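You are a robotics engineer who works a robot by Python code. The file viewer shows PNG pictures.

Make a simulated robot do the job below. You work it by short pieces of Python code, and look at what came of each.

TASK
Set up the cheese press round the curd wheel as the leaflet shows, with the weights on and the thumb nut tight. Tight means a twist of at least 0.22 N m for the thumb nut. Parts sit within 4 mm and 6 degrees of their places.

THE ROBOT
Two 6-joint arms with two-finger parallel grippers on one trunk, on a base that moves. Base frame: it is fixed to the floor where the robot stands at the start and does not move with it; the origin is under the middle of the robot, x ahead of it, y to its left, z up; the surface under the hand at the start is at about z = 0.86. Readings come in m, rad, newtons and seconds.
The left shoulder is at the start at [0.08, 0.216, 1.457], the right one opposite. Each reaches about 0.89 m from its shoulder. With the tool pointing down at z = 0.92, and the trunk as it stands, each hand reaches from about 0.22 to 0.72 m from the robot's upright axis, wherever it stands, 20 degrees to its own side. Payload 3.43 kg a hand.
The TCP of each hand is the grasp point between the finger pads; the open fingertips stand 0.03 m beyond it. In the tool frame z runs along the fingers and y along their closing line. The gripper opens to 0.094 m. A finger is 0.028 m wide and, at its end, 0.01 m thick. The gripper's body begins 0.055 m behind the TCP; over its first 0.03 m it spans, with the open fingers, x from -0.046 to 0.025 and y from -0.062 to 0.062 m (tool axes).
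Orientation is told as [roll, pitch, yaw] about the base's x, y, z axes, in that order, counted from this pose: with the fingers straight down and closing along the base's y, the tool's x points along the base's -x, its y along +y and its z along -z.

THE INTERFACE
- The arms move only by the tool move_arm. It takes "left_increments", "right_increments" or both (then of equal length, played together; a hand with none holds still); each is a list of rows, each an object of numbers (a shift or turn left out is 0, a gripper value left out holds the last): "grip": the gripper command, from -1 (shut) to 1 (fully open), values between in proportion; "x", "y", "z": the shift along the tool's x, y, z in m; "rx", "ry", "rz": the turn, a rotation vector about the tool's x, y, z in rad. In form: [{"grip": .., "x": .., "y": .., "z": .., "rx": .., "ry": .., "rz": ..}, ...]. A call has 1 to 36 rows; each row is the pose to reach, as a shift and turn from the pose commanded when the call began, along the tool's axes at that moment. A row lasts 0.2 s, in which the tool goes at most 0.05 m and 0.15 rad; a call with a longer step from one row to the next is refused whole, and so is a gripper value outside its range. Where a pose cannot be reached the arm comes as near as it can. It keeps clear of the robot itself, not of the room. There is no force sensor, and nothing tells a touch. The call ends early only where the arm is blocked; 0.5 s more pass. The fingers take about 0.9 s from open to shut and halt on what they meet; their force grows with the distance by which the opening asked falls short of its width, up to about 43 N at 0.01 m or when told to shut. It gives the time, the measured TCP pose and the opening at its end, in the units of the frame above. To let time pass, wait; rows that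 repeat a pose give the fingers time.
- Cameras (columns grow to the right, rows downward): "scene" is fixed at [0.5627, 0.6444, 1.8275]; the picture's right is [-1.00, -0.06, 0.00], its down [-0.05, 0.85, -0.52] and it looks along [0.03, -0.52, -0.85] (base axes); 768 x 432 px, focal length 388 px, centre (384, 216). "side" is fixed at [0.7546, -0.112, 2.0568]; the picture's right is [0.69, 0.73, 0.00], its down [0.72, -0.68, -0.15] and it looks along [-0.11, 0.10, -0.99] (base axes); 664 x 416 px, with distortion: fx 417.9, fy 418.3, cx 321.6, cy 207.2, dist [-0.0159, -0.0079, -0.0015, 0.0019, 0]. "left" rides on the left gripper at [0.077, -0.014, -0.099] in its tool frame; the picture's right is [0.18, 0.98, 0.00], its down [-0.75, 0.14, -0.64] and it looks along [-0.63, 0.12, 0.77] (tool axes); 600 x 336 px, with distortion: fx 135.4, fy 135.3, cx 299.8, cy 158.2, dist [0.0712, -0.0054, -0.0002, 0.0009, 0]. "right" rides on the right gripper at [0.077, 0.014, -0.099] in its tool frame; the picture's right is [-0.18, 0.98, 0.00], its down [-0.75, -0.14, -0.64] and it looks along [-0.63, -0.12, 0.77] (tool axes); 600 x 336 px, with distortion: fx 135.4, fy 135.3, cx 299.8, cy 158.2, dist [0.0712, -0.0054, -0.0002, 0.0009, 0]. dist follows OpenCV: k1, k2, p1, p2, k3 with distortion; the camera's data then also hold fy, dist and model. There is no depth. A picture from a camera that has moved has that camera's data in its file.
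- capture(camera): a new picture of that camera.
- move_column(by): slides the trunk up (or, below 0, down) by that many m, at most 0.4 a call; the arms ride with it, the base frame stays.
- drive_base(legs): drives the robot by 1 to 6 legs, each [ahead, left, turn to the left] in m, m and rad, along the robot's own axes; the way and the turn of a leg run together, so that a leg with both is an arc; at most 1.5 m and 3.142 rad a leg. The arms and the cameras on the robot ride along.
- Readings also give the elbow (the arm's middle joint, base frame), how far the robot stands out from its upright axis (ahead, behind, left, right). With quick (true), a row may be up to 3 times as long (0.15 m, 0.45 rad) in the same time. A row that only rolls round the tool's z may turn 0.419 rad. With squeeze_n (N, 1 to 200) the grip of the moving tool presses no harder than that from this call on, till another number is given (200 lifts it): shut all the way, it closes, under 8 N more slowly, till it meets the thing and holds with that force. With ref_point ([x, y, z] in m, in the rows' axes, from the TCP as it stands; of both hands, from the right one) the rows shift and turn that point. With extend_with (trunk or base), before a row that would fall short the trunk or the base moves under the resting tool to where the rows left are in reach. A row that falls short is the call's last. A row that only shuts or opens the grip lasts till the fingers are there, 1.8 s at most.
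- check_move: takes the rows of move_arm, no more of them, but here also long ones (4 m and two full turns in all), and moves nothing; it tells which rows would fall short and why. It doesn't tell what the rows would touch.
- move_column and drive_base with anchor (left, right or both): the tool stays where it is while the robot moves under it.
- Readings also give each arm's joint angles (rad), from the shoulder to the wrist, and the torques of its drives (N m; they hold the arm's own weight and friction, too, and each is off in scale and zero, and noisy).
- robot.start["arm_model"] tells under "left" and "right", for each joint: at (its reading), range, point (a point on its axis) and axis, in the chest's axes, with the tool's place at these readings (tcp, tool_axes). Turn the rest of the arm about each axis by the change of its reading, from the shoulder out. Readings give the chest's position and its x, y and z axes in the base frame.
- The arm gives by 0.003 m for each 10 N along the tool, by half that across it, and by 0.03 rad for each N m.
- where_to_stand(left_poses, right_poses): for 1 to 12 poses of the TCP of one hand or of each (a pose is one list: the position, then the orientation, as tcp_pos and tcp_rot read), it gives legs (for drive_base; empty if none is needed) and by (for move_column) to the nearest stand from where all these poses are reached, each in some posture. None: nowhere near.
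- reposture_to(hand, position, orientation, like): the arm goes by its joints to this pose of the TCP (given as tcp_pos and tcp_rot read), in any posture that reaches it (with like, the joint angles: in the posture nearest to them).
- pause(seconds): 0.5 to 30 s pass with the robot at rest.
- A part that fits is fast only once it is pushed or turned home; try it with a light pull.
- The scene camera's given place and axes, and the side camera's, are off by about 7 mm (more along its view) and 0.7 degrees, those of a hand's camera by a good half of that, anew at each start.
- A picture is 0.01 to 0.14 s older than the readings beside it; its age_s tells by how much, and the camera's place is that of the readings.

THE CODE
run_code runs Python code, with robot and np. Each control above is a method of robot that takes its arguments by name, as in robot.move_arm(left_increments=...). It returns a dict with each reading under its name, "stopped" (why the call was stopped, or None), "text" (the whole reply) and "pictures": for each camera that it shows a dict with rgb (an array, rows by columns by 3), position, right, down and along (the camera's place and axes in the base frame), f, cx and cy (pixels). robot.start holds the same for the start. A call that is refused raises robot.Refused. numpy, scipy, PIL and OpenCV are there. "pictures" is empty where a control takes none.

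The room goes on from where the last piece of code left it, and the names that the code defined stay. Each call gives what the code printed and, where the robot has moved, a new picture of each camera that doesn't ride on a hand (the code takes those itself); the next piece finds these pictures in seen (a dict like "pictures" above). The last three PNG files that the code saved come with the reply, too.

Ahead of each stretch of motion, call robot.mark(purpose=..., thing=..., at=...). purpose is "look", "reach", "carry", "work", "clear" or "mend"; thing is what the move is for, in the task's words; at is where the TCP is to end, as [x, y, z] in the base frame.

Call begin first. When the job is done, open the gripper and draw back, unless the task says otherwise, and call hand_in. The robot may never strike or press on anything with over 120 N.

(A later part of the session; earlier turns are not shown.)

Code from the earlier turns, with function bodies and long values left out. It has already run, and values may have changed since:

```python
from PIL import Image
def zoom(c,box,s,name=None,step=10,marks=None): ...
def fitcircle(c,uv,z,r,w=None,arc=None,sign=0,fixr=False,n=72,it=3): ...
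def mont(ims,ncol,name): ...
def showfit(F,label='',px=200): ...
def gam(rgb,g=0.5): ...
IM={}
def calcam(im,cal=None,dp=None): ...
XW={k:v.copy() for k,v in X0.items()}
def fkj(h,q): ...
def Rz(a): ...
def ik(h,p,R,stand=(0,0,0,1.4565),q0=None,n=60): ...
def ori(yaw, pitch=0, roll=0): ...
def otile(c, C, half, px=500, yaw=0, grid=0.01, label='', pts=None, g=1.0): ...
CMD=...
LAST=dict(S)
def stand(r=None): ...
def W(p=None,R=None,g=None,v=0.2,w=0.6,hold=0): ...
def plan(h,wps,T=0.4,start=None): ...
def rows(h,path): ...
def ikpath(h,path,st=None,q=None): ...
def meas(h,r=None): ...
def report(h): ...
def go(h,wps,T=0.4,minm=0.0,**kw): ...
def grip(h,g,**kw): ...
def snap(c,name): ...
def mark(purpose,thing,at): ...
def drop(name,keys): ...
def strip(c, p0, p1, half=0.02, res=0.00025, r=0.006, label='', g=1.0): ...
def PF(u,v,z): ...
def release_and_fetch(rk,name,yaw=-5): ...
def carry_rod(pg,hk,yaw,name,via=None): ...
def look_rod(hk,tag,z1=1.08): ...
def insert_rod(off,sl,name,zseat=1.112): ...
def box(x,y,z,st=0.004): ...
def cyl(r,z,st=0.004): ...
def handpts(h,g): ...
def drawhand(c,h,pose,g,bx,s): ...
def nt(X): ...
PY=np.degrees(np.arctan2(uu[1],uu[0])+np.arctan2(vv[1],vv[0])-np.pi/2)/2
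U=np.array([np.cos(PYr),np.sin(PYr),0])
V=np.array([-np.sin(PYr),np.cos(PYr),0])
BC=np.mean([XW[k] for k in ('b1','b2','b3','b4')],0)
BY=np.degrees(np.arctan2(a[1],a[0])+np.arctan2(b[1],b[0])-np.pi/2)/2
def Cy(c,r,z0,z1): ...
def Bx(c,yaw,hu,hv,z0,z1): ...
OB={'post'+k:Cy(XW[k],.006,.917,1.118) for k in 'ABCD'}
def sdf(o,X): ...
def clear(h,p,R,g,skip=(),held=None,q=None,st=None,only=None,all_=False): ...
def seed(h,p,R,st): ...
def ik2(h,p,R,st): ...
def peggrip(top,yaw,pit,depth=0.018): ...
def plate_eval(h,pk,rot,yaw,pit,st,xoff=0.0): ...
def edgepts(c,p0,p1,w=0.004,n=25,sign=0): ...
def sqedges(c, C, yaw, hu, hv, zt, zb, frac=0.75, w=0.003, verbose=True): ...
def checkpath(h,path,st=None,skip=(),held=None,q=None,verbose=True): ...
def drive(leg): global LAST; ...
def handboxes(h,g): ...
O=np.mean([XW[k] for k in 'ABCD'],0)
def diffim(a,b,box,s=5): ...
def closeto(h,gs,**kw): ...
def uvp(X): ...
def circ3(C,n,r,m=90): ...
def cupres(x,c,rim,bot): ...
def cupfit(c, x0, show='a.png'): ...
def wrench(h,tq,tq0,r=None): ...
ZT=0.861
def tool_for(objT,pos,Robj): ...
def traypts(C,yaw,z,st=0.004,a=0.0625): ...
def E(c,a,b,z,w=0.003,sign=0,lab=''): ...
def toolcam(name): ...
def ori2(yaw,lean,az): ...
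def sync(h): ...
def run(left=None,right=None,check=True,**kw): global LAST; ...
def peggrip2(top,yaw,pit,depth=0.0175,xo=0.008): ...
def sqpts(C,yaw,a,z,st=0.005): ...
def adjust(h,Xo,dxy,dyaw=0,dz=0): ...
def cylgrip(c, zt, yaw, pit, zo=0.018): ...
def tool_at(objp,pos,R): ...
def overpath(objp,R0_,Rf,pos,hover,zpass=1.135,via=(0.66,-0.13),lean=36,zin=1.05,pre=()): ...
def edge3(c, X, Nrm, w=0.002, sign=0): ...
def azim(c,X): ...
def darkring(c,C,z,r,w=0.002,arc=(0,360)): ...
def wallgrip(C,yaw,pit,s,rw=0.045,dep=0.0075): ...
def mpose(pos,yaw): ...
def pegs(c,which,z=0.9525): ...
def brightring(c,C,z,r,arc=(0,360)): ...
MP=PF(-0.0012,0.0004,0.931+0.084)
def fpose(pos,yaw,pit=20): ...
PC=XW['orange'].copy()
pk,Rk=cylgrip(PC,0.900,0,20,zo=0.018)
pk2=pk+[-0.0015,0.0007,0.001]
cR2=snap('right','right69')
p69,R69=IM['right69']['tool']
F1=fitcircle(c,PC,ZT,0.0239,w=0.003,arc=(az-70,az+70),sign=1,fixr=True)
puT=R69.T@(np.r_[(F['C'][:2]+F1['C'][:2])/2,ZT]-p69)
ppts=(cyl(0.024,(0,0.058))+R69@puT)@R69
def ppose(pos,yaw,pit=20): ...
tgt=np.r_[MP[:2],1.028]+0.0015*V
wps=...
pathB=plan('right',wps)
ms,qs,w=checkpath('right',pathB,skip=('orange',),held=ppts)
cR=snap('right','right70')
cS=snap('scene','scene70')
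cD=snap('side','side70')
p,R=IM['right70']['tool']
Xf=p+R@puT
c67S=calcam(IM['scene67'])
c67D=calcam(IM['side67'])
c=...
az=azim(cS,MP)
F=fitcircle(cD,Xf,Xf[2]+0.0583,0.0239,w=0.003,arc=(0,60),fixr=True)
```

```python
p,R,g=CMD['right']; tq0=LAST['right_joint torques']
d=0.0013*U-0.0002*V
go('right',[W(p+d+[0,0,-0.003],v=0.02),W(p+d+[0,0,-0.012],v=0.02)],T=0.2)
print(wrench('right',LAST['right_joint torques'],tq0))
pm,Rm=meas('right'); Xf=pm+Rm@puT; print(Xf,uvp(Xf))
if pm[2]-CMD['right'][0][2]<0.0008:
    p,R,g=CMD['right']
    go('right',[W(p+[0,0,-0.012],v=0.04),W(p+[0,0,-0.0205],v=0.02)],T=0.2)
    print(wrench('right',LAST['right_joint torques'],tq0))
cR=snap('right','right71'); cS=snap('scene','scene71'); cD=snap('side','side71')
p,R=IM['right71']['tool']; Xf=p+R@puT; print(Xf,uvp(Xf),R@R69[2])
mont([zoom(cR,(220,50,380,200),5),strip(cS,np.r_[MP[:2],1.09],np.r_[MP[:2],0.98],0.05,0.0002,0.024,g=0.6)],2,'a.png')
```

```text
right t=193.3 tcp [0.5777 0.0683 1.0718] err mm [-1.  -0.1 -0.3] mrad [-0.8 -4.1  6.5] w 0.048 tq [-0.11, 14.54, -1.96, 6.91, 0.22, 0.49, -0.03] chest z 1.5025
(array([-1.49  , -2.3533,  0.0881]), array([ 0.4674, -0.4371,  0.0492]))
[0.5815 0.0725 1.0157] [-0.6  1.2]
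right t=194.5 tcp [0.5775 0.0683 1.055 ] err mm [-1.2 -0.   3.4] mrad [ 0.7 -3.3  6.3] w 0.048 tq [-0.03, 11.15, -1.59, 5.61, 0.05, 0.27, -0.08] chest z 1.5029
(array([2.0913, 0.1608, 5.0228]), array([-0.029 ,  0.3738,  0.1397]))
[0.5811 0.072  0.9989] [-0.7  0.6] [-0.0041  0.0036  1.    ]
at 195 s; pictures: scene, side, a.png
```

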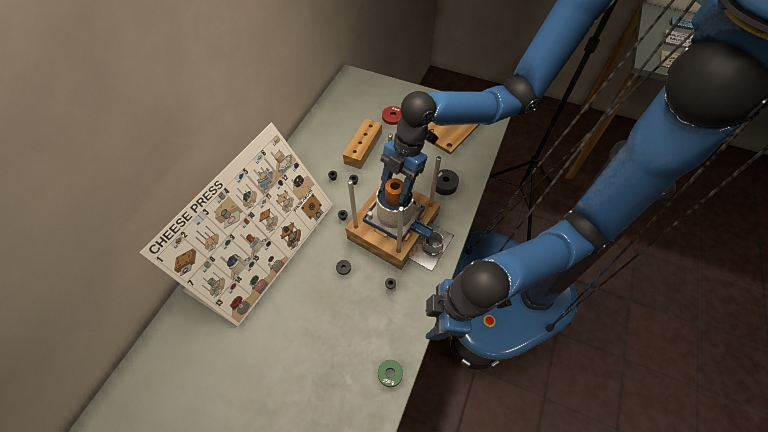

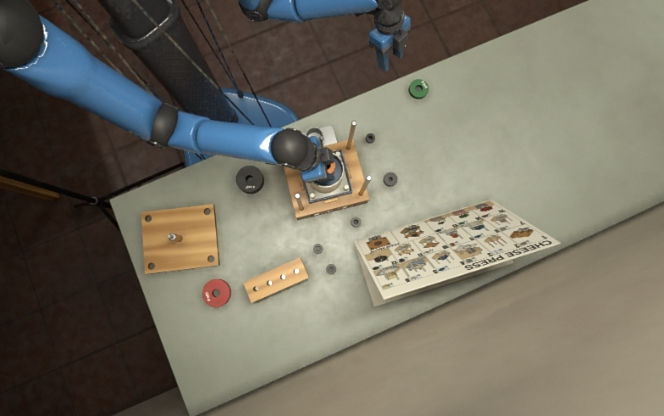

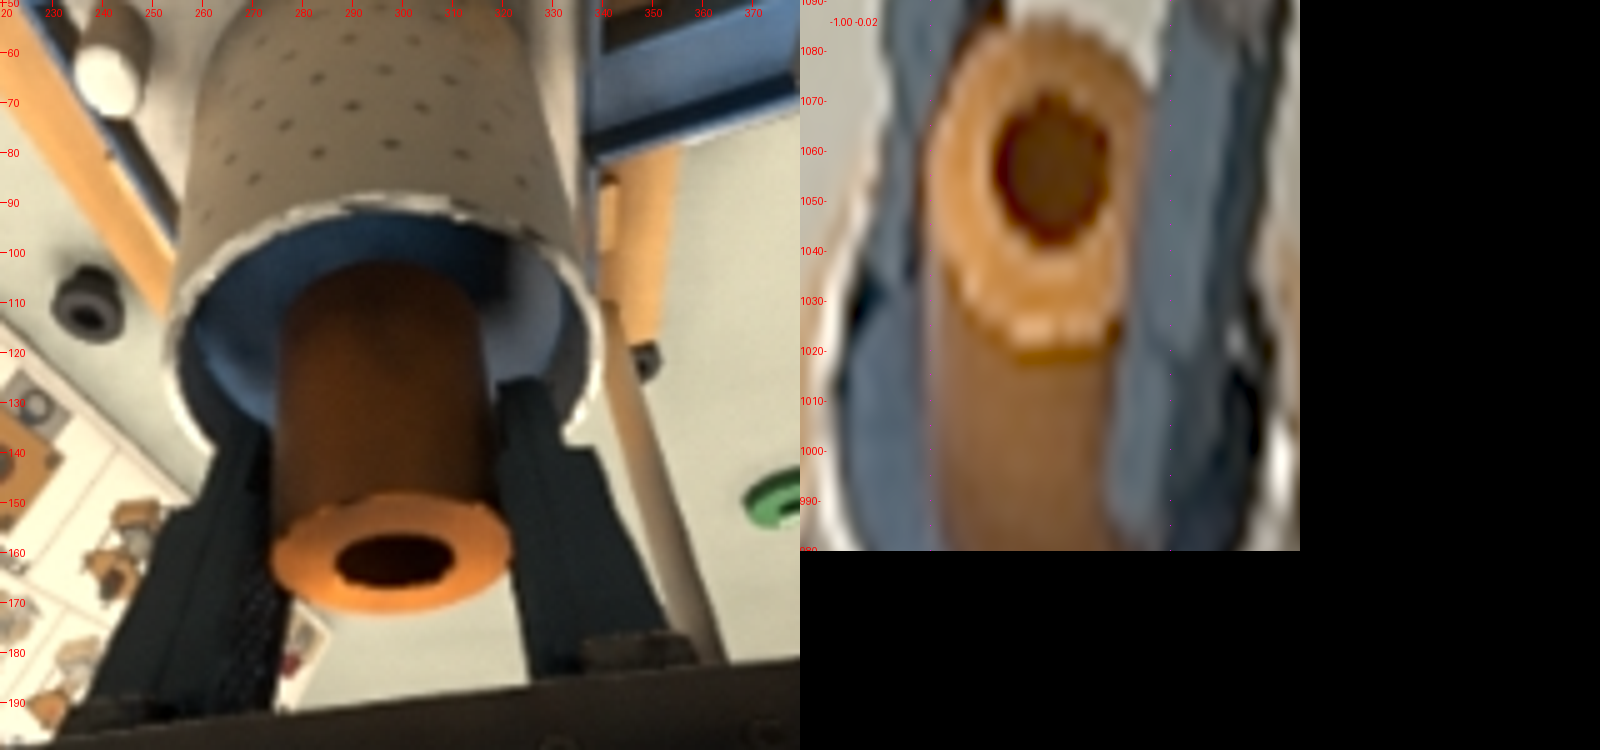

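```python
OB['orange']=Cy(MP,0.024,0.997,1.056)
print(BC,BY,OB['spindle'],OB['board'])
st=stand()
def elbow(h,q,st):
    ps=fkj(h,q)[3]; return ps[2]@Rz(st[2]).T+[st[0],st[1],st[3]]
for pit in (25,30,35):
    for yaw in (-20,-10,0,10,20,30,40):
        p0,R0_=cylgrip(BC,0.901,yaw,pit); q0,m0=ik2('right',p0,R0_,st)
        p1,R1=cylgrip(O,1.128+0.04,yaw+7.2,pit); q1,m1=ik2('right',p1,R1,st)
        p2,R2=cylgrip(O,1.056+0.04,yaw+7.2,pit); q2,m2=ik2('right',p2,R2,st)
        p3,R3=cylgrip([0.50,-0.16],1.128+0.04,yaw+4,pit); q3,m3=ik2('right',p3,R3,st)
        print(pit,yaw,'pick %.2f via %.2f top %.2f seat %.2f'%(m0,m3,m1,m2),'clr %.0f %s'%(lambda a:(a[0]*1e3,a[1]))(clear('right',p2,R2,0.035,q=q2,st=st,only='post')),'elbow',np.round(elbow('right',q0,st),3),np.round(q0,2))
```

```text
[ 0.4183 -0.3449  0.8736] -36.50806716147805 ('c', array([ 0.4183, -0.3449]), 0.01, 0.861, 0.95) ('b', array([ 0.4183, -0.3449]), np.float64(-36.50806716147805), 0.089, 0.105, 0.861, 0.874)
25 -20 pick 0.60 via -0.10 top -0.01 seat 0.17 clr 48 postC elbow [ 0.064 -0.146  1.163] [ 0.56 -0.47  0.    1.97  0.1  -1.07 -0.24]
25 -10 pick 0.61 via -0.07 top 0.02 seat 0.22 clr 53 postC elbow [ 0.074 -0.14   1.161] [ 0.65 -0.46  0.    1.96  0.21 -1.12 -0.53]
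25 0 pick 0.62 via -0.05 top 0.05 seat 0.25 clr 51 postC elbow [ 0.086 -0.139  1.158] [ 0.72 -0.43  0.    1.94  0.3  -1.19 -0.78]
25 10 pick 0.64 via -0.05 top 0.07 seat 0.28 clr 44 postC elbow [ 0.099 -0.142  1.155] [ 0.77 -0.4   0.    1.92  0.37 -1.28 -1.01]
25 20 pick 0.64 via -0.07 top 0.09 seat 0.30 clr 43 postC elbow [ 0.111 -0.149  1.151] [ 0.81 -0.36  0.    1.9   0.41 -1.37 -1.2 ]
25 30 pick 0.55 via -0.10 top 0.09 seat 0.30 clr 44 postC elbow [ 0.123 -0.159  1.147] [ 0.83 -0.32  0.    1.86  0.43 -1.46 -1.38]
25 40 pick 0.46 via -0.14 top 0.08 seat 0.29 clr 49 postB elbow [ 0.134 -0.17   1.144] [ 0.84 -0.27  0.    1.83  0.44 -1.54 -1.54]
30 -20 pick 0.60 via 0.00 top 0.05 seat 0.23 clr 42 postC elbow [ 0.054 -0.136  1.169] [ 0.58 -0.51  0.    1.96  0.14 -0.94 -0.29]
30 -10 pick 0.61 via -0.01 top 0.09 seat 0.29 clr 47 postC elbow [ 0.068 -0.128  1.166] [ 0.69 -0.49  0.    1.95  0.29 -1.01 -0.61]
30 0 pick 0.63 via -0.02 top 0.13 seat 0.34 clr 44 postC elbow [ 0.084 -0.126  1.162] [ 0.78 -0.46  0.    1.93  0.4  -1.12 -0.89]
30 10 pick 0.66 via -0.02 top 0.16 seat 0.37 clr 36 postC elbow [ 0.099 -0.131  1.157] [ 0.84 -0.42  0.    1.91  0.47 -1.23 -1.11]
30 20 pick 0.66 via -0.01 top 0.18 seat 0.40 clr 35 postC elbow [ 0.113 -0.141  1.152] [ 0.88 -0.37  0.    1.88  0.5  -1.34 -1.3 ]
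30 30 pick 0.55 via 0.01 top 0.18 seat 0.40 clr 37 postC elbow [ 0.126 -0.154  1.147] [ 0.9  -0.32  0.    1.84  0.52 -1.45 -1.47]
30 40 pick 0.46 via -0.04 top 0.17 seat 0.39 clr 42 postC elbow [ 0.138 -0.168  1.144] [ 0.91 -0.27  0.    1.8   0.52 -1.55 -1.62]
35 -20 pick 0.61 via 0.00 top 0.11 seat 0.29 clr 35 postC elbow [ 0.046 -0.126  1.174] [ 0.61 -0.55  0.    1.95  0.2  -0.81 -0.35]
35 -10 pick 0.63 via -0.03 top 0.17 seat 0.36 clr 40 postC elbow [ 0.065 -0.115  1.171] [ 0.74 -0.52  0.    1.93  0.4  -0.92 -0.73]
35 0 pick 0.65 via -0.04 top 0.22 seat 0.42 clr 38 postC elbow [ 0.084 -0.114  1.165] [ 0.84 -0.48  0.    1.91  0.51 -1.05 -1.01]
35 10 pick 0.68 via -0.05 top 0.25 seat 0.47 clr 29 postC elbow [ 0.102 -0.122  1.159] [ 0.91 -0.43  0.    1.88  0.58 -1.2  -1.23]
35 20 pick 0.67 via -0.03 top 0.28 seat 0.50 clr 28 postC elbow [ 0.117 -0.134  1.153] [ 0.95 -0.38  0.    1.85  0.61 -1.33 -1.41]
35 30 pick 0.55 via -0.00 top 0.28 seat 0.51 clr 29 postC elbow [ 0.13  -0.151  1.147] [ 0.97 -0.32  0.    1.81  0.61 -1.46 -1.56]
35 40 pick 0.44 via 0.04 top 0.27 seat 0.49 clr 35 postC elbow [ 0.142 -0.168  1.143] [ 0.97 -0.26  0.    1.76  0.61 -1.57 -1.69]
at 195 s; pictures: none, as the robot has not moved
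```

```python
p,R,g=CMD['right']
def tryreach(h,wps,start=None,step=3):
    path=plan(h,wps,start=start); sub=path[step-1::step]+[path[-1]]
    return robot.check_move(**{h+'_increments':rows(h,sub)})['text']
for yaw in (10,20,30,40,50,60):
    p0,R0_=cylgrip(BC,0.901,yaw,30); q0,m0=ik2('right',p0,R0_,st)
    wps=[W(p+[0,0,0.07]),W(PF(0,-0.17,1.11),ori(50,25)),W(p0+[0,0,0.07],R0_),W(p0)]
    print(yaw,np.round(elbow('right',q0,st),3),round(m0,2),tryreach('right',wps)[:400])
```

```text
10 [ 0.099 -0.131  1.157] 0.66 right hand would fall short: row 5, 6, 7 (row 5: the arm would meet the robot's body; short by 0.111 m and 0.244 rad; no clear posture reaches the last pose from here; it does with the base 0.0 m ahead and 0.1 to the left; it does with the tool turned by [-0.384, 0.314, -0.192] rad about the base axes; with extend_with the robot looks for a place from which the rows are in reach)
20 [ 0.113 -0.141  1.152] 0.66 right hand would fall short: row 5, 6, 7 (row 5: the arm would meet the robot's body; short by 0.113 m and 0.192 rad; no clear posture reaches the last pose from here; it does with the base 0.0 m ahead and 0.1 to the left; it does with the tool turned by [-0.175, 0.489, 0.0] rad about the base axes; with extend_with the robot looks for a place from which the rows are in reach)
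30 [ 0.126 -0.154  1.147] 0.55 right hand would fall short: row 5, 6, 7 (row 5: the arm would meet the robot's body; short by 0.114 m and 0.14 rad; no clear posture reaches the last pose from here; it does with the base 0.0 m ahead and 0.1 to the left; it does with the tool turned by [0.052, 0.244, 0.087] rad about the base axes; with extend_with the robot looks for a place from which the rows are in reach)
40 [ 0.138 -0.168  1.144] 0.46 right hand would fall short: row 5, 6, 7 (row 5: the arm would meet the robot's body; short by 0.11 m and 0.07 rad; no clear posture reaches the last pose from here; it does with the base 0.071 m ahead and 0.071 to the left; it does with the tool turned by [0.0, 0.244, 0.087] rad about the base axes; with extend_with the robot looks for a place from which the rows are in reach)
50 [ 0.149 -0.183  1.141] 0.37 right hand would fall short: row 5, 6, 7 (row 5: the arm would meet the robot's body; short by 0.098 m and 0.017 rad; another posture of the arm reaches the last pose; with extend_with the robot looks for a place from which the rows are in reach)
60 [ 0.16  -0.198  1.14 ] 0.29 every row is in reach
at 195 s; pictures: scene, side
```

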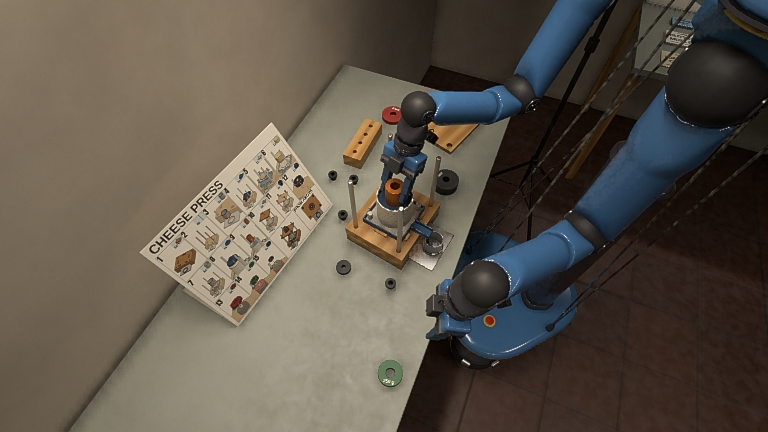

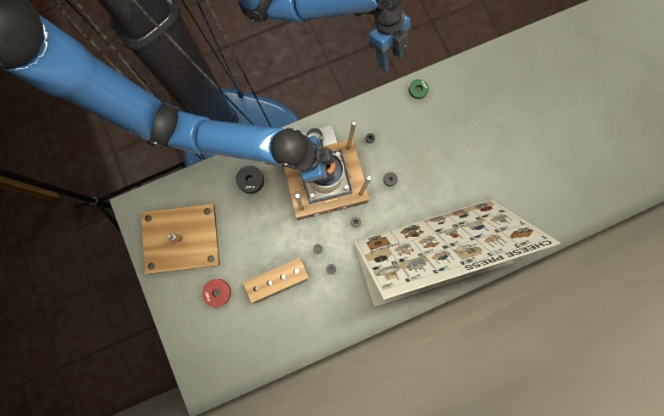

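```python
for pit in (30,33,36):
  for yaw in (62,66):
    p0,R0_=cylgrip(BC,0.902,yaw,pit); q0,m0=ik2('right',p0,R0_,st)
    boT=R0_.T@(np.r_[BC[:2],ZT]-p0)
    bp=(box((-0.09,0.09),(-0.105,0.105),(0,0.0126),0.006)@Rz(np.radians(BY)).T+np.r_[BC[:2],ZT]-p0)@R0_
    def bpose(pos,yw,pt=pit):
        R=ori(yw,pt); return tool_at(boT,pos,R),R
    for y1,y2 in ((50,45),(40,35)):
        wps=[W(*bpose([BC[0]+0.015,BC[1]-0.004,ZT+0.05],yaw-2),v=0.1),W(*bpose([0.55,-0.33,1.03],y1),v=0.18),W(*bpose([0.60,-0.22,1.14],y2),v=0.18),W(*bpose(np.r_[O[:2],1.14],yaw+7.2),v=0.16),W(*bpose(np.r_[O[:2],1.056],yaw+7.2),v=0.1)]
        pathB=plan('right',wps,start=[p0,R0_,0.018]); print(pit,yaw,y1,y2,end=' ')
        ms,qs,w=checkpath('right',pathB[:-6],skip=('board','spindle','table'),held=bp,q=q0)
        ms,qs=ikpath('right',pathB,st,q0); print('   end',np.round(ms[-8:],2),'min elbow dist %.3f'%min(np.linalg.norm(elbow('right',q,st)[:2]-st[:2]) for q in qs))
```

```text
30 62 50 45 right 22 rows; ik margin -2.74 at 21; held-postB 21@21 held-postC 21@21 held-postA 21@21 held-postD 21@21 held-red 29@1 postB 46@19 held-rack 62@4
   end [-2.73 -2.74 -2.73 -2.72 -2.69 -2.67 -2.66 -2.65] min elbow dist 0.212
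30 62 40 35 right 22 rows; ik margin -2.77 at 18; held-postB 21@21 held-postC 21@21 held-postA 21@21 held-postD 21@21 held-red 29@1 postB 46@19 held-rack 65@4
   end [-2.76 -2.75 -2.74 -2.72 -2.69 -2.67 -2.66 -2.65] min elbow dist 0.212
30 66 50 45 right 22 rows; ik margin -2.68 at 20; held-postB 21@21 held-postC 21@21 held-postA 21@21 held-postD 21@21 held-red 29@1 postB 46@19 held-rack 63@4
   end [-2.68 -2.68 -2.67 -2.65 -2.63 -2.61 -2.59 -2.58] min elbow dist 0.219
30 66 40 35 right 22 rows; ik margin -2.74 at 15; held-postB 21@21 held-postC 21@21 held-postA 21@21 held-postD 21@21 held-red 29@1 postB 46@19 held-rack 67@4
   end [-2.71 -2.69 -2.67 -2.65 -2.63 -2.61 -2.59 -2.58] min elbow dist 0.219
33 62 50 45 right 22 rows; ik margin -2.73 at 21; held-postC 21@21 held-postA 21@21 held-postD 21@21 held-postB 21@21 held-red 29@1 postB 46@19 held-rack 62@4
   end [-2.73 -2.73 -2.73 -2.71 -2.68 -2.66 -2.65 -2.64] min elbow dist 0.216
33 62 40 35 right 22 rows; ik margin -2.76 at 18; held-postB 21@21 held-postC 21@21 held-postA 21@21 held-postD 21@21 held-red 29@1 postB 45@19 held-rack 65@4
   end [-2.75 -2.75 -2.73 -2.71 -2.68 -2.66 -2.65 -2.64] min elbow dist 0.216
33 66 50 45 right 22 rows; ik margin -2.68 at 20; held-postB 21@21 held-postC 21@21 held-postA 21@21 held-postD 21@21 held-red 29@1 postB 46@19 held-rack 63@4
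   end [-2.68 -2.68 -2.67 -2.64 -2.62 -2.59 -2.58 -2.57] min elbow dist 0.223
33 66 40 35 right 22 rows; ik margin -2.73 at 16; held-postB 21@21 held-postC 21@21 held-postA 21@21 held-postD 21@21 held-red 29@1 postB 46@19 held-rack 67@4
   end [-2.7  -2.69 -2.67 -2.64 -2.62 -2.59 -2.58 -2.57] min elbow dist 0.223
36 62 50 45 right 22 rows; ik margin -2.73 at 21; held-postB 21@21 held-postC 21@21 held-postA 21@21 held-postD 21@21 held-red 29@1 postB 45@19 held-rack 62@4
   end [-2.72 -2.73 -2.72 -2.7  -2.67 -2.65 -2.63 -2.62] min elbow dist 0.221
36 62 40 35 right 22 rows; ik margin -2.75 at 18; held-postB 21@21 held-postC 21@21 held-postA 21@21 held-postD 21@21 held-red 29@1 postB 45@19 held-rack 65@4
   end [-2.75 -2.74 -2.72 -2.7  -2.67 -2.65 -2.63 -2.62] min elbow dist 0.221
36 66 50 45 right 22 rows; ik margin -2.67 at 21; held-postB 21@21 held-postC 21@21 held-postA 21@21 held-postD 21@21 held-red 29@1 postB 45@19 held-rack 63@4
   end [-2.67 -2.67 -2.66 -2.63 -2.61 -2.58 -2.56 -2.55] min elbow dist 0.229
36 66 40 35 right 22 rows; ik margin -2.72 at 16; held-postB 21@21 held-postC 21@21 held-postA 21@21 held-postD 21@21 held-red 29@1 postB 45@19 held-rack 67@4
   end [-2.7  -2.68 -2.66 -2.63 -2.61 -2.58 -2.56 -2.55] min elbow dist 0.229
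at 195 s; pictures: none, as the robot has not moved
```

```python
def ik2(h,p,R,st):
    best=None
    for sg in (1,-1):
        q0=seed(h,p,R,st); q0[6]*=sg; q,m=ik(h,p,R,st,q0); q[6]=(q[6]+np.pi)%(2*np.pi)-np.pi; q,m=ik(h,p,R,st,q)
        if best is None or m>best[1]: best=(q,m)
    return best
p,R,g=CMD['right']
for pit,yaw,y1,y2 in ((30,62,50,45),(33,62,50,45),(33,62,55,55),(36,62,55,55)):
    p0,R0_=cylgrip(BC,0.902,yaw,pit); q0,m0=ik2('right',p0,R0_,st)
    boT=R0_.T@(np.r_[BC[:2],ZT]-p0)
    bp=(box((-0.09,0.09),(-0.105,0.105),(0,0.0126),0.006)@Rz(np.radians(BY)).T+np.r_[BC[:2],ZT]-p0)@R0_
    def bpose(pos,yw,pt=None):
        R=ori(yw,pit if pt is None else pt); return tool_at(boT,pos,R),R
    wps=[W(*bpose([BC[0]+0.015,BC[1]-0.004,ZT+0.05],yaw-1),v=0.1),W(*bpose([0.56,-0.33,1.03],y1),v=0.18),W(*bpose([0.62,-0.21,1.14],y2),v=0.18),W(*bpose(np.r_[O[:2],1.14],yaw+7.2),v=0.16)]
    pathB=plan('right',wps,start=[p0,R0_,0.018]); print(pit,yaw,y1,y2,end=' ')
    ms,qs,w=checkpath('right',pathB,skip=('board','spindle','table'),held=bp,q=q0)
    wA=[W(p+[0,0,0.06]),W(PF(0,-0.17,1.115),ori(56,25)),W(p0+[0,0,0.07],R0_),W(p0)]
    print(np.round(ms,2),tryreach('right',wA+wps,step=2)[:300])
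```

```text
30 62 50 45 right 24 rows; ik margin -0.03 at 14; held-postB 22@15 held-postC 22@21 held-postA 22@22 held-postD 22@21 held-red 30@1 postB 46@19 held-rack 60@4
[ 0.26  0.22  0.18  0.15  0.13  0.12  0.1   0.09  0.07  0.05  0.03  0.01 -0.01 -0.03 -0.03 -0.03 -0.02 -0.01  0.    0.02  0.04  0.05  0.07  0.08] right hand would fall short: row 15, 16, 17 (row 15: joint 5 at its end (1 is at the shoulder); short by 0.06 m and 0.035 rad; another posture of the arm reaches the last pose; with extend_with the robot looks for a place from which the rows are in reach)
33 62 50 45 right 24 rows; ik margin 0.01 at 14; held-postB 22@15 held-postC 22@21 held-postA 22@22 held-postD 22@21 held-red 30@1 postB 45@19 held-rack 60@4
[0.24 0.21 0.17 0.14 0.13 0.12 0.11 0.1  0.09 0.08 0.07 0.05 0.03 0.01 0.01 0.02 0.03 0.04 0.05 0.07 0.08 0.1  0.12 0.12] every row is in reach
33 62 55 55 right 24 rows; ik margin -0.04 at 13; held-postB 22@15 held-postC 22@21 held-postA 22@22 held-postD 22@21 held-red 30@1 postB 45@19 held-rack 59@4
[ 0.24  0.21  0.17  0.14  0.12  0.1   0.09  0.07  0.05  0.03  0.01 -0.01 -0.03 -0.04 -0.03 -0.02 -0.01  0.01  0.03  0.05  0.07  0.1   0.12  0.12] right hand would fall short: row 14, 15, 16 (row 14: joint 5 at its end (1 is at the shoulder); short by 0.026 m and 0.017 rad; another posture of the arm reaches the last pose; with extend_with the robot looks for a place from which the rows are in reach)
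36 62 55 55 right 24 rows; ik margin -0.00 at 13; held-postB 22@15 held-postC 22@21 held-postA 22@22 held-postD 22@21 held-red 30@1 postB 45@19 held-rack 59@4
[ 0.22  0.19  0.16  0.13  0.11  0.1   0.09  0.08  0.07  0.06  0.04  0.02  0.01 -0.    0.01  0.02  0.04  0.06  0.08  0.1   0.12  0.15  0.17  0.17] every row is in reach
at 195 s; pictures: scene, side
```

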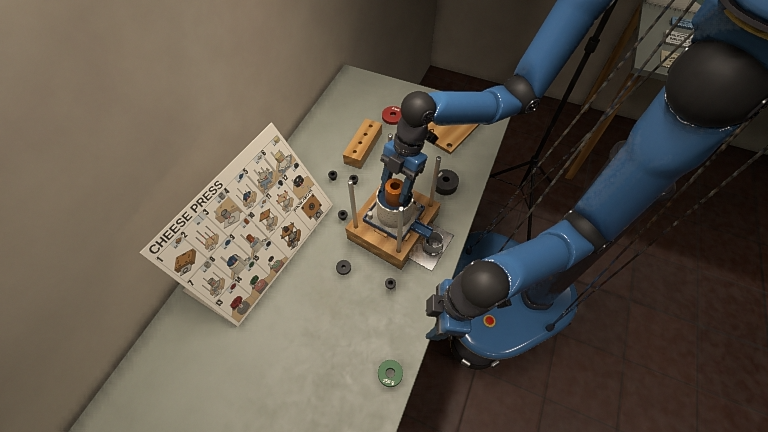

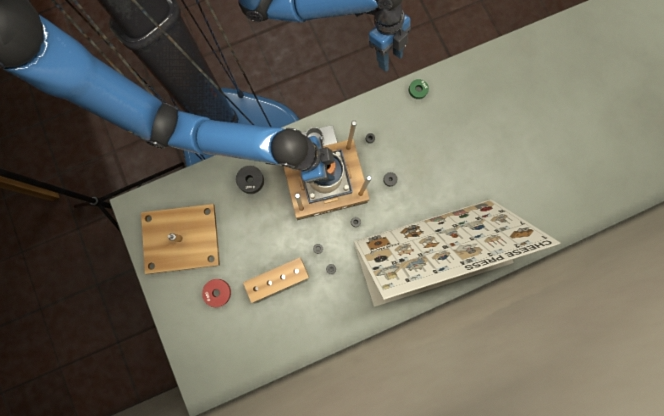

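```python
pit=33; pk,Rk=cylgrip(BC,0.902,62,33)
p,R,g=CMD['right']
wps=[W(p+[0,0,0.06],ori(56,24),0.064,v=0.15),W(PF(0.0,-0.04,1.125),ori(56,27),0.05,v=0.15),W(PF(0.0,-0.17,1.11),ori(56,28),0.045,v=0.2),W(pk+[0.0,-0.01,0.11],Rk,0.05,v=0.22),W(pk+[0,0,0.062],v=0.1)]
pathA=plan('right',wps,start=[p,R,0.064]); ms,qs,w=checkpath('right',pathA,skip=('mould','foll','knob'))
print(tryreach('right',wps+[W(pk)],step=1))
```

```text
right 19 rows; ik margin -0.03 at 14; orange 7@1 spindle 15@17 postB 17@5 postC 18@5 curd 43@0 postD 60@1 postA 66@1
right hand would fall short: row 14, 15 (row 14: joint 5 at its end (1 is at the shoulder); short by 0.011 m and 0.0 rad; another posture of the arm reaches the last pose; with extend_with the robot looks for a place from which the rows are in reach)
at 195 s; pictures: scene, side
```

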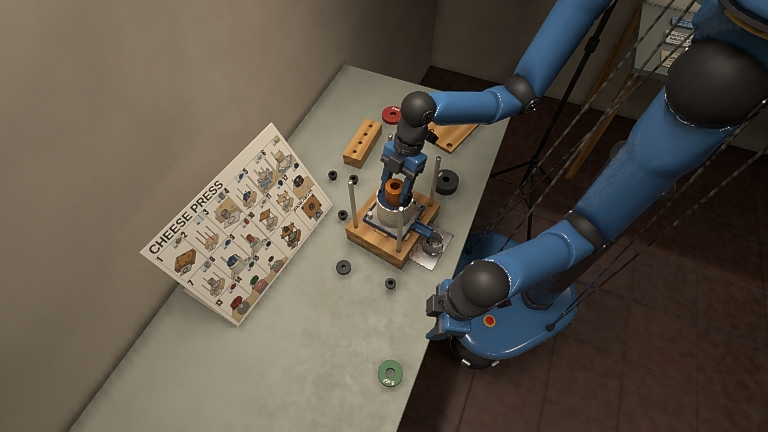

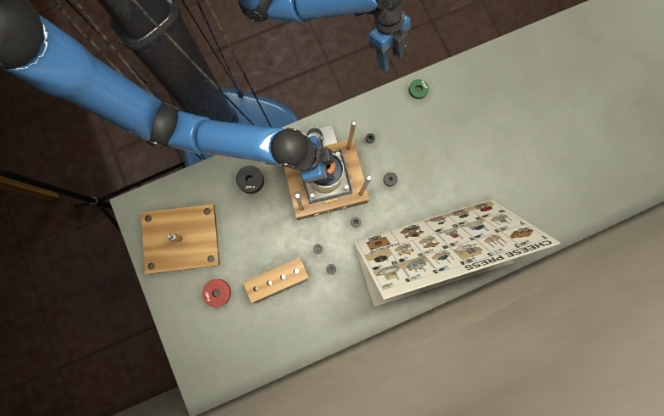

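```python
wps=[W(p+[0,0,0.06],ori(56,24),0.064,v=0.15),W(PF(0.0,-0.04,1.125),ori(56,27),0.05,v=0.15),W(PF(0.0,-0.15,1.10),ori(56,30),0.045,v=0.2),W([0.50,-0.25,1.01],ori(58,33),0.05,v=0.22),W(pk+[0.012,0.022,0.082],Rk,0.05,v=0.18),W(pk+[0,0,0.045],v=0.09)]
pathA=plan('right',wps,start=[p,R,0.064]); ms,qs,w=checkpath('right',pathA,skip=('mould','foll','knob'))
print(np.round(ms,2),tryreach('right',wps+[W(pk)],step=1))
```

```text
right 19 rows; ik margin 0.09 at 15; orange 7@1 spindle 15@16 postB 17@5 postC 18@4 curd 43@0 board 55@18 postD 60@1
[0.36 0.32 0.28 0.25 0.25 0.26 0.28 0.31 0.32 0.32 0.31 0.29 0.24 0.17 0.11 0.09 0.11 0.12 0.13] every row is in reach
at 195 s; pictures: scene, side
```

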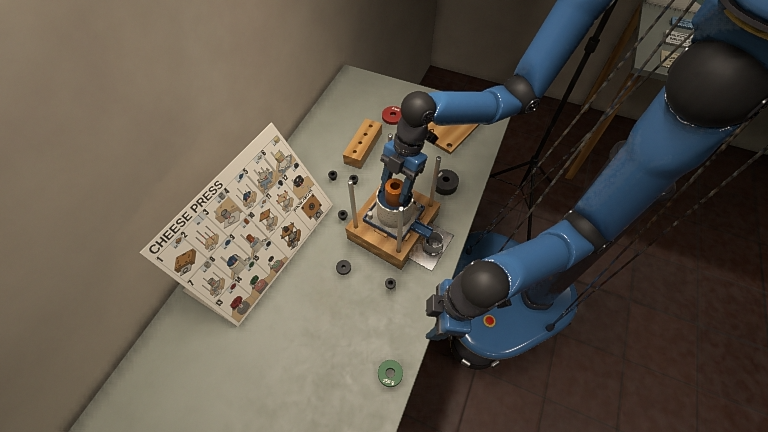

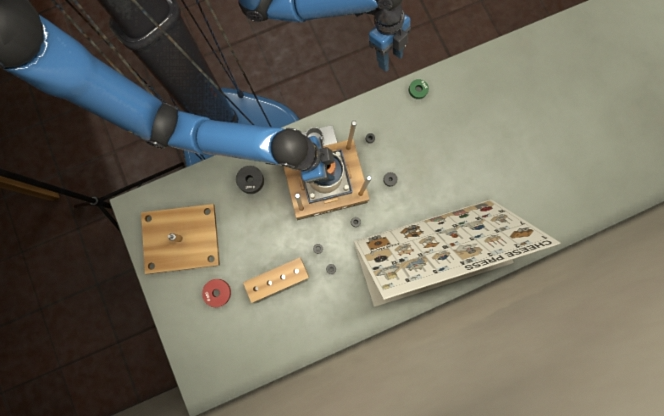

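```python
mark('clear','pusher',p+[0,0,0.06])
grip('right',0.064)
mark('reach','top board',pk)
run(right=plan('right',wps))
cR=snap('right','right72'); cS=snap('scene','scene72'); cD=snap('side','side72')
Image.fromarray(gam(cR['rgb'],0.8)).resize((1500,840),Image.BICUBIC).save('a.png')
print('D rim',uvp(brightring(cD,MP,MP[2],0.0463)),'S rim',uvp(brightring(cS,MP,MP[2],0.0463,(-20,70))))
for c,nm in ((cS,'S'),(cD,'D')):
    for z in (1.055,1.057):
        F=fitcircle(c,MP,z,0.0116,w=0.003,sign=1); print(nm,z,'pusher hole',uvp(F['C']),F['r'])
mont([strip(cR,np.r_[BC[:2],0.97],np.r_[BC[:2],0.86],0.03,0.0002,0.009,g=0.6)]+[otile(c,np.r_[MP[:2],1.056],0.06,550,PY,0.01) for c in (cS,cD)],3,'b.png')
```

```text
right t=195.5 tcp [0.579  0.0689 1.0509] err mm [ 0.2  0.6 -0.8] mrad [ 0.9 -3.4  6.2] w 0.0639 tq [-0.15, 13.1, -1.55, 7.66, 0.14, 0.46, -0.02] chest z 1.502
right t=199.7 tcp [ 0.4146 -0.3526  0.9627] err mm [1.  1.  0.6] mrad [ 3.  -1.3  3.4] w 0.0498 tq [-0.79, 5.55, -1.28, 6.97, 0.53, -0.09, 0.05] chest z 1.5021
D rim [-1.  -0.1] S rim [-1.8  0.5]
S 1.055 pusher hole [-0.2 -0.5] 0.011910593113022262
S 1.057 pusher hole [-0.9  0.8] 0.011879686588844914
D 1.055 pusher hole [-0.3  0.5] 0.011899157311724397
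D 1.057 pusher hole [0.2 0.4] 0.01187548670293145
at 200 s; pictures: scene, side, a.png, b.png
```

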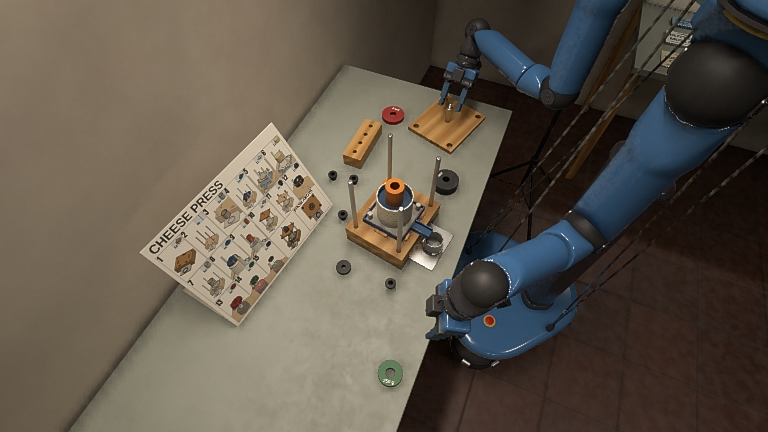

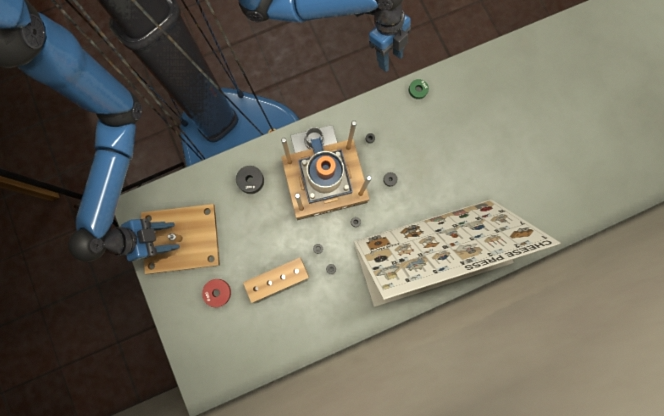

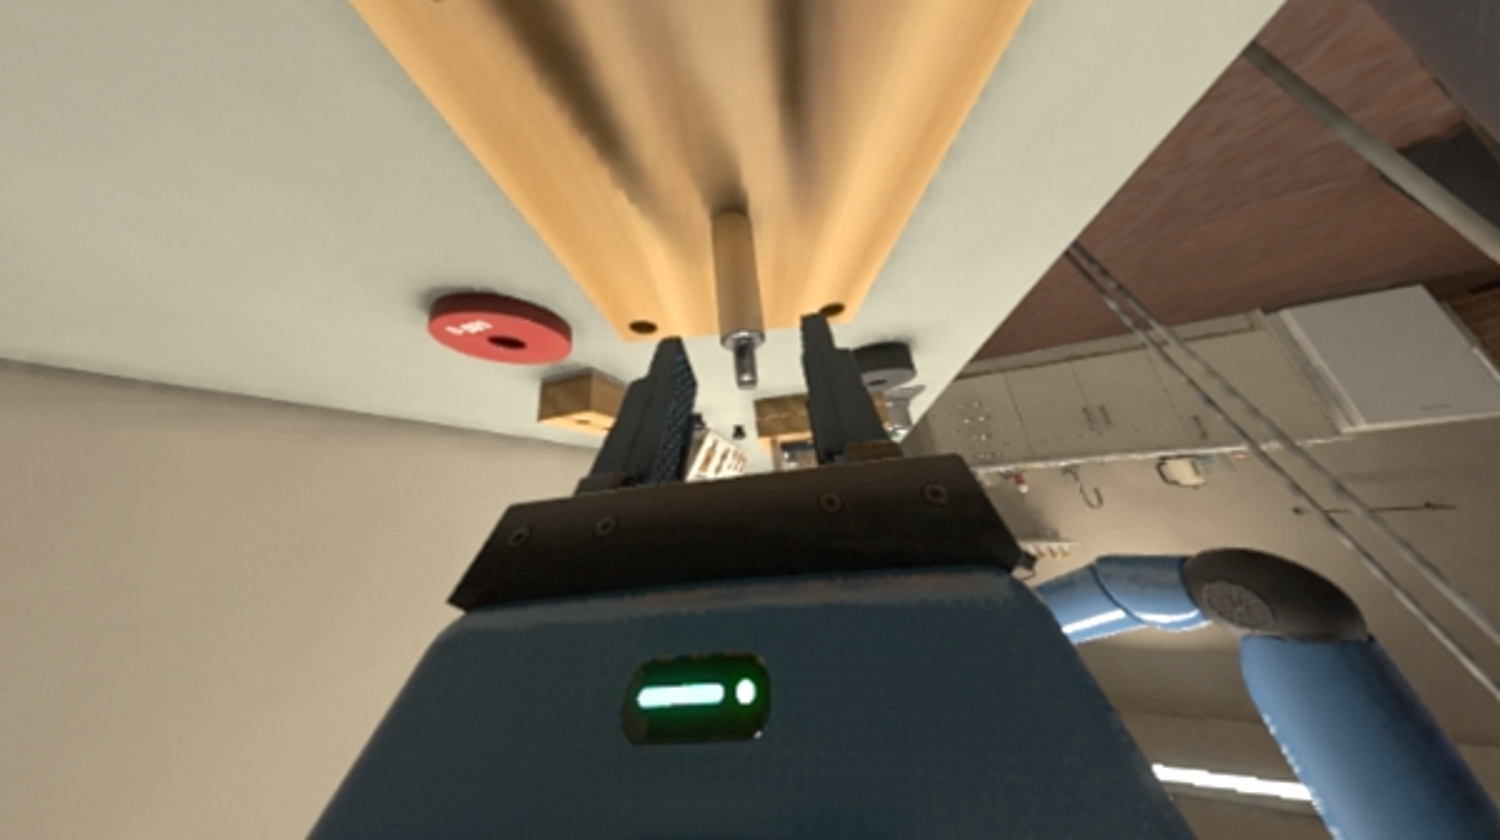

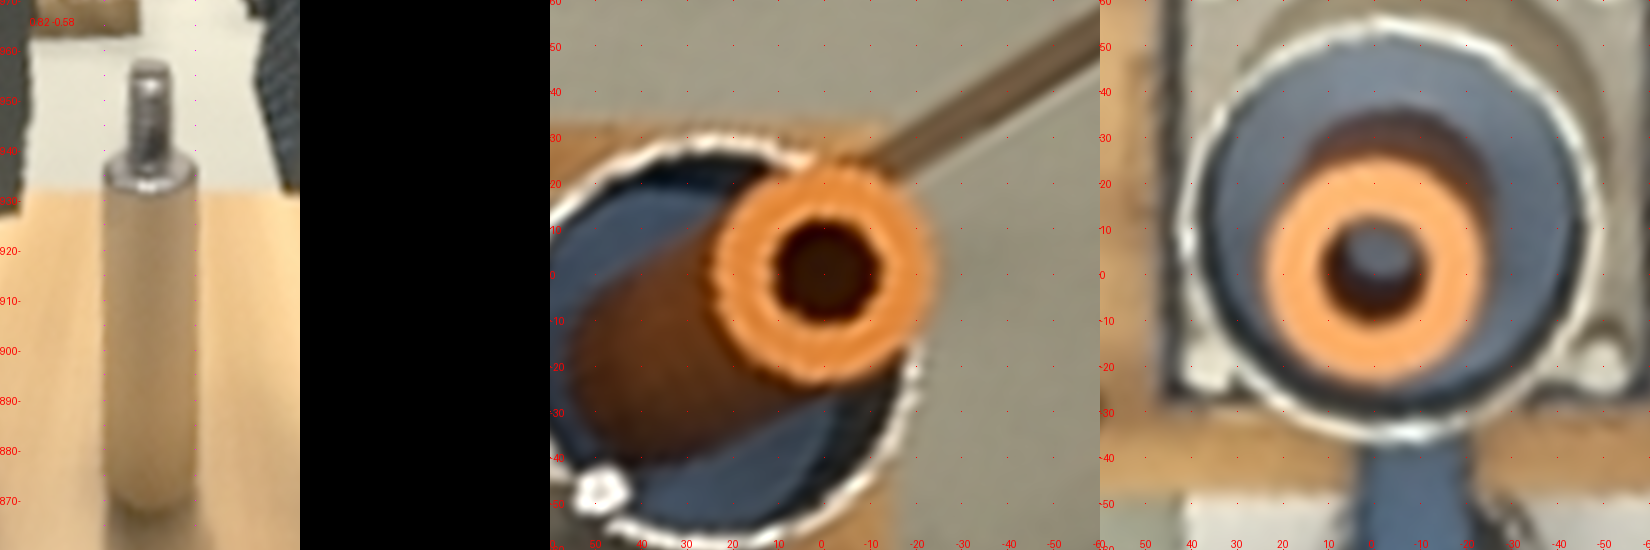

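```python
go('right',[W(pk+[-0.0008,-0.0006,0],g=0.032,v=0.08)],T=0.3)
cR=snap('right','right73')
closeto('right',[0.024,0.019,0.012,0.0],squeeze_n=200)
cR2=snap('right','right74'); cS=snap('scene','scene74'); cD=snap('side','side74')
Image.fromarray(gam(cR2['rgb'],0.8)).resize((1500,840),Image.BICUBIC).save('a.png')
ims=[]
for c in (cS,cD):
    for k in ('b1','b2','b3','b4'):
        F=fitcircle(c,XW[k],0.8736,0.0097,w=0.003,sign=1); print(k,F['C'][:2],np.round((F['C']-XW[k])[:2]*1e3,1),round(F['r']*1e3,1),round(F['rms']*1e3,2)); ims.append(showfit(F,k))
mont(ims,4,'b.png')
```

```text
right t=201.0 tcp [ 0.4131 -0.3533  0.9176] err mm [0.3 0.9 0.5] mrad [ 0.9 -0.   4.9] w 0.0319 tq [0.21, 6.55, -1.83, 6.87, 0.51, -0.12, 0.0] chest z 1.5021
right t=202.4 tcp [ 0.4132 -0.3534  0.918 ] err mm [0.4 0.7 0.9] mrad [ 0.1 -0.8  4.4] w 0.0237 tq [-0.36, 6.01, -1.82, 6.4, 0.54, -0.13, -0.07] chest z 1.5021
b1 [ 0.5239 -0.3175] [ 0.4 -0.5] 9.4 0.24
b2 [ 0.4212 -0.4539] [-1.4  0.1] 10.7 0.35
b3 [ 0.3135 -0.372 ] [0.5 0.7] 9.4 0.26
b4 [ 0.4146 -0.2363] [ 0.5 -0.2] 9.5 0.37
b1 [ 0.5233 -0.3172] [-0.1 -0.2] 9.9 0.16
b2 [ 0.4228 -0.4541] [ 0.2 -0.1] 10.0 0.17
b3 [ 0.313  -0.3729] [ 0.1 -0.2] 9.6 0.22
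b4 [ 0.4142 -0.2361] [ 0.1 -0. ] 10.0 0.27
at 202 s; pictures: scene, side, a.png, b.png
```

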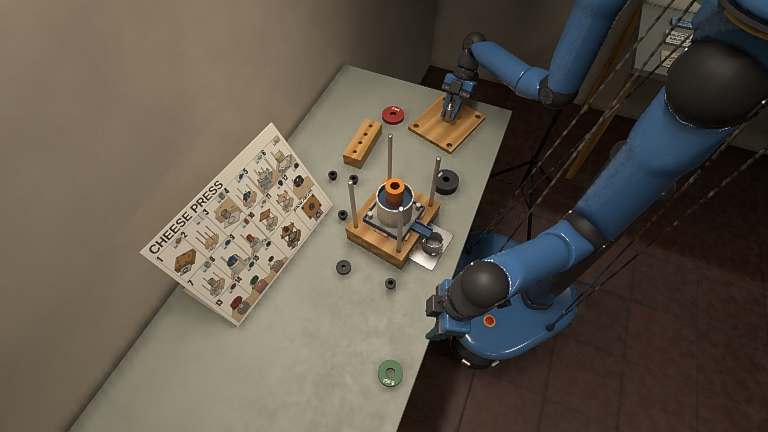

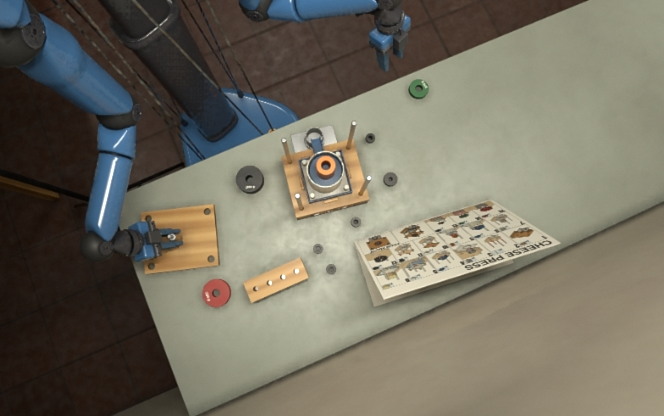

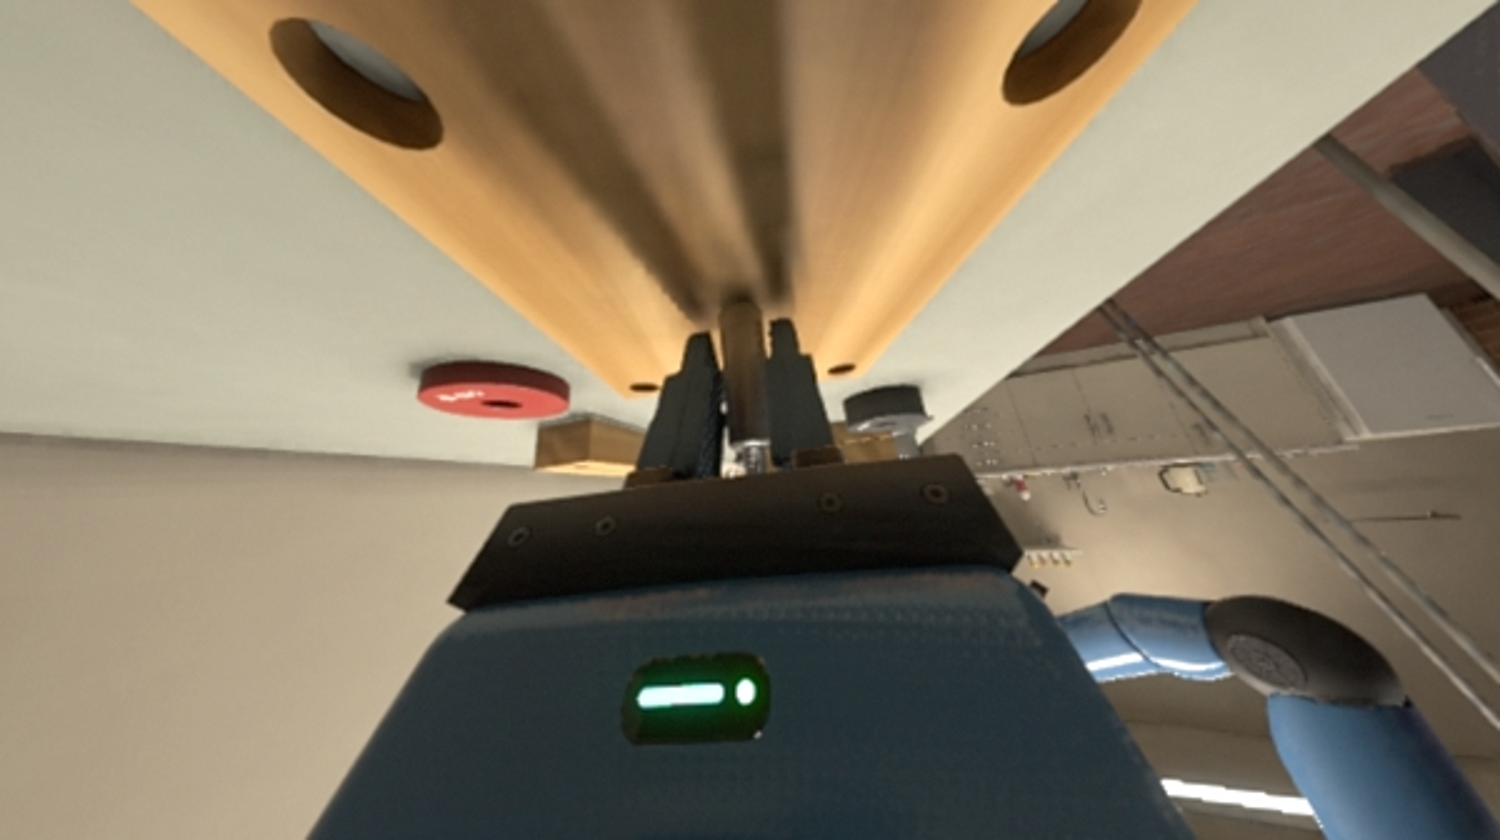

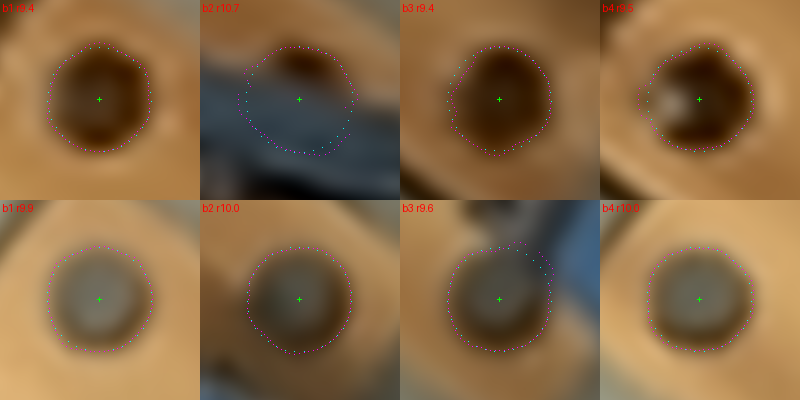

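```python
print(LAST['text'][:1500])
r=robot.capture(camera='right'); print({k:v for k,v in r.items() if 'width' in k or k=='t'})
cR3=snap('right','right75')
mont([zoom(gam(c['rgb'],0.6),(260,105,340,200),7) for c in (cR,cR2,cR3)],3,'a.png')
```

```text
t: 202.4
left_tcp_pos: [0.4807, 0.399, 1.0505]
left_tcp_rot: [0.002, -0.259, 0.004]
left_gripper_width: 0.0428
left_joint angles: [0.625, -0.072, 0.0, 2.108, 0.154, -1.82, -0.567]
left_joint torques: [-1.43, 8.86, 1.09, 8.91, 0.13, 0.44, 0.06]
left_elbow: [0.1839, 0.2216, 1.1395]
right_tcp_pos: [0.4131, -0.3541, 0.9183]
right_tcp_rot: [0.0, -0.576, 1.087]
right_gripper_width: 0.0237
right_joint angles: [0.913, -0.143, 0.0, 1.676, 0.531, -1.765, -1.955]
right_joint torques: [-0.36, 6.01, -1.82, 6.4, 0.54, -0.13, -0.07]
right_elbow: [0.1652, -0.2026, 1.1379]
right joints allow a turn about the tool's z of: [4.887, -1.047]
trunk travel left (down, up): [-0.834, 0.006]
robot x, y, heading: [0.0938, -0.0012, 0.002]
stands out: [0.414, 0.377, 0.45, 0.519]
chest position: [0.0966, 0.0017, 1.5021]
chest axes: [[1.0, 0.0016, 0.0], [-0.0016, 1.0, -0.0001], [0.0, 0.0001, 1.0]]
{}
at 202 s; pictures: a.png
```

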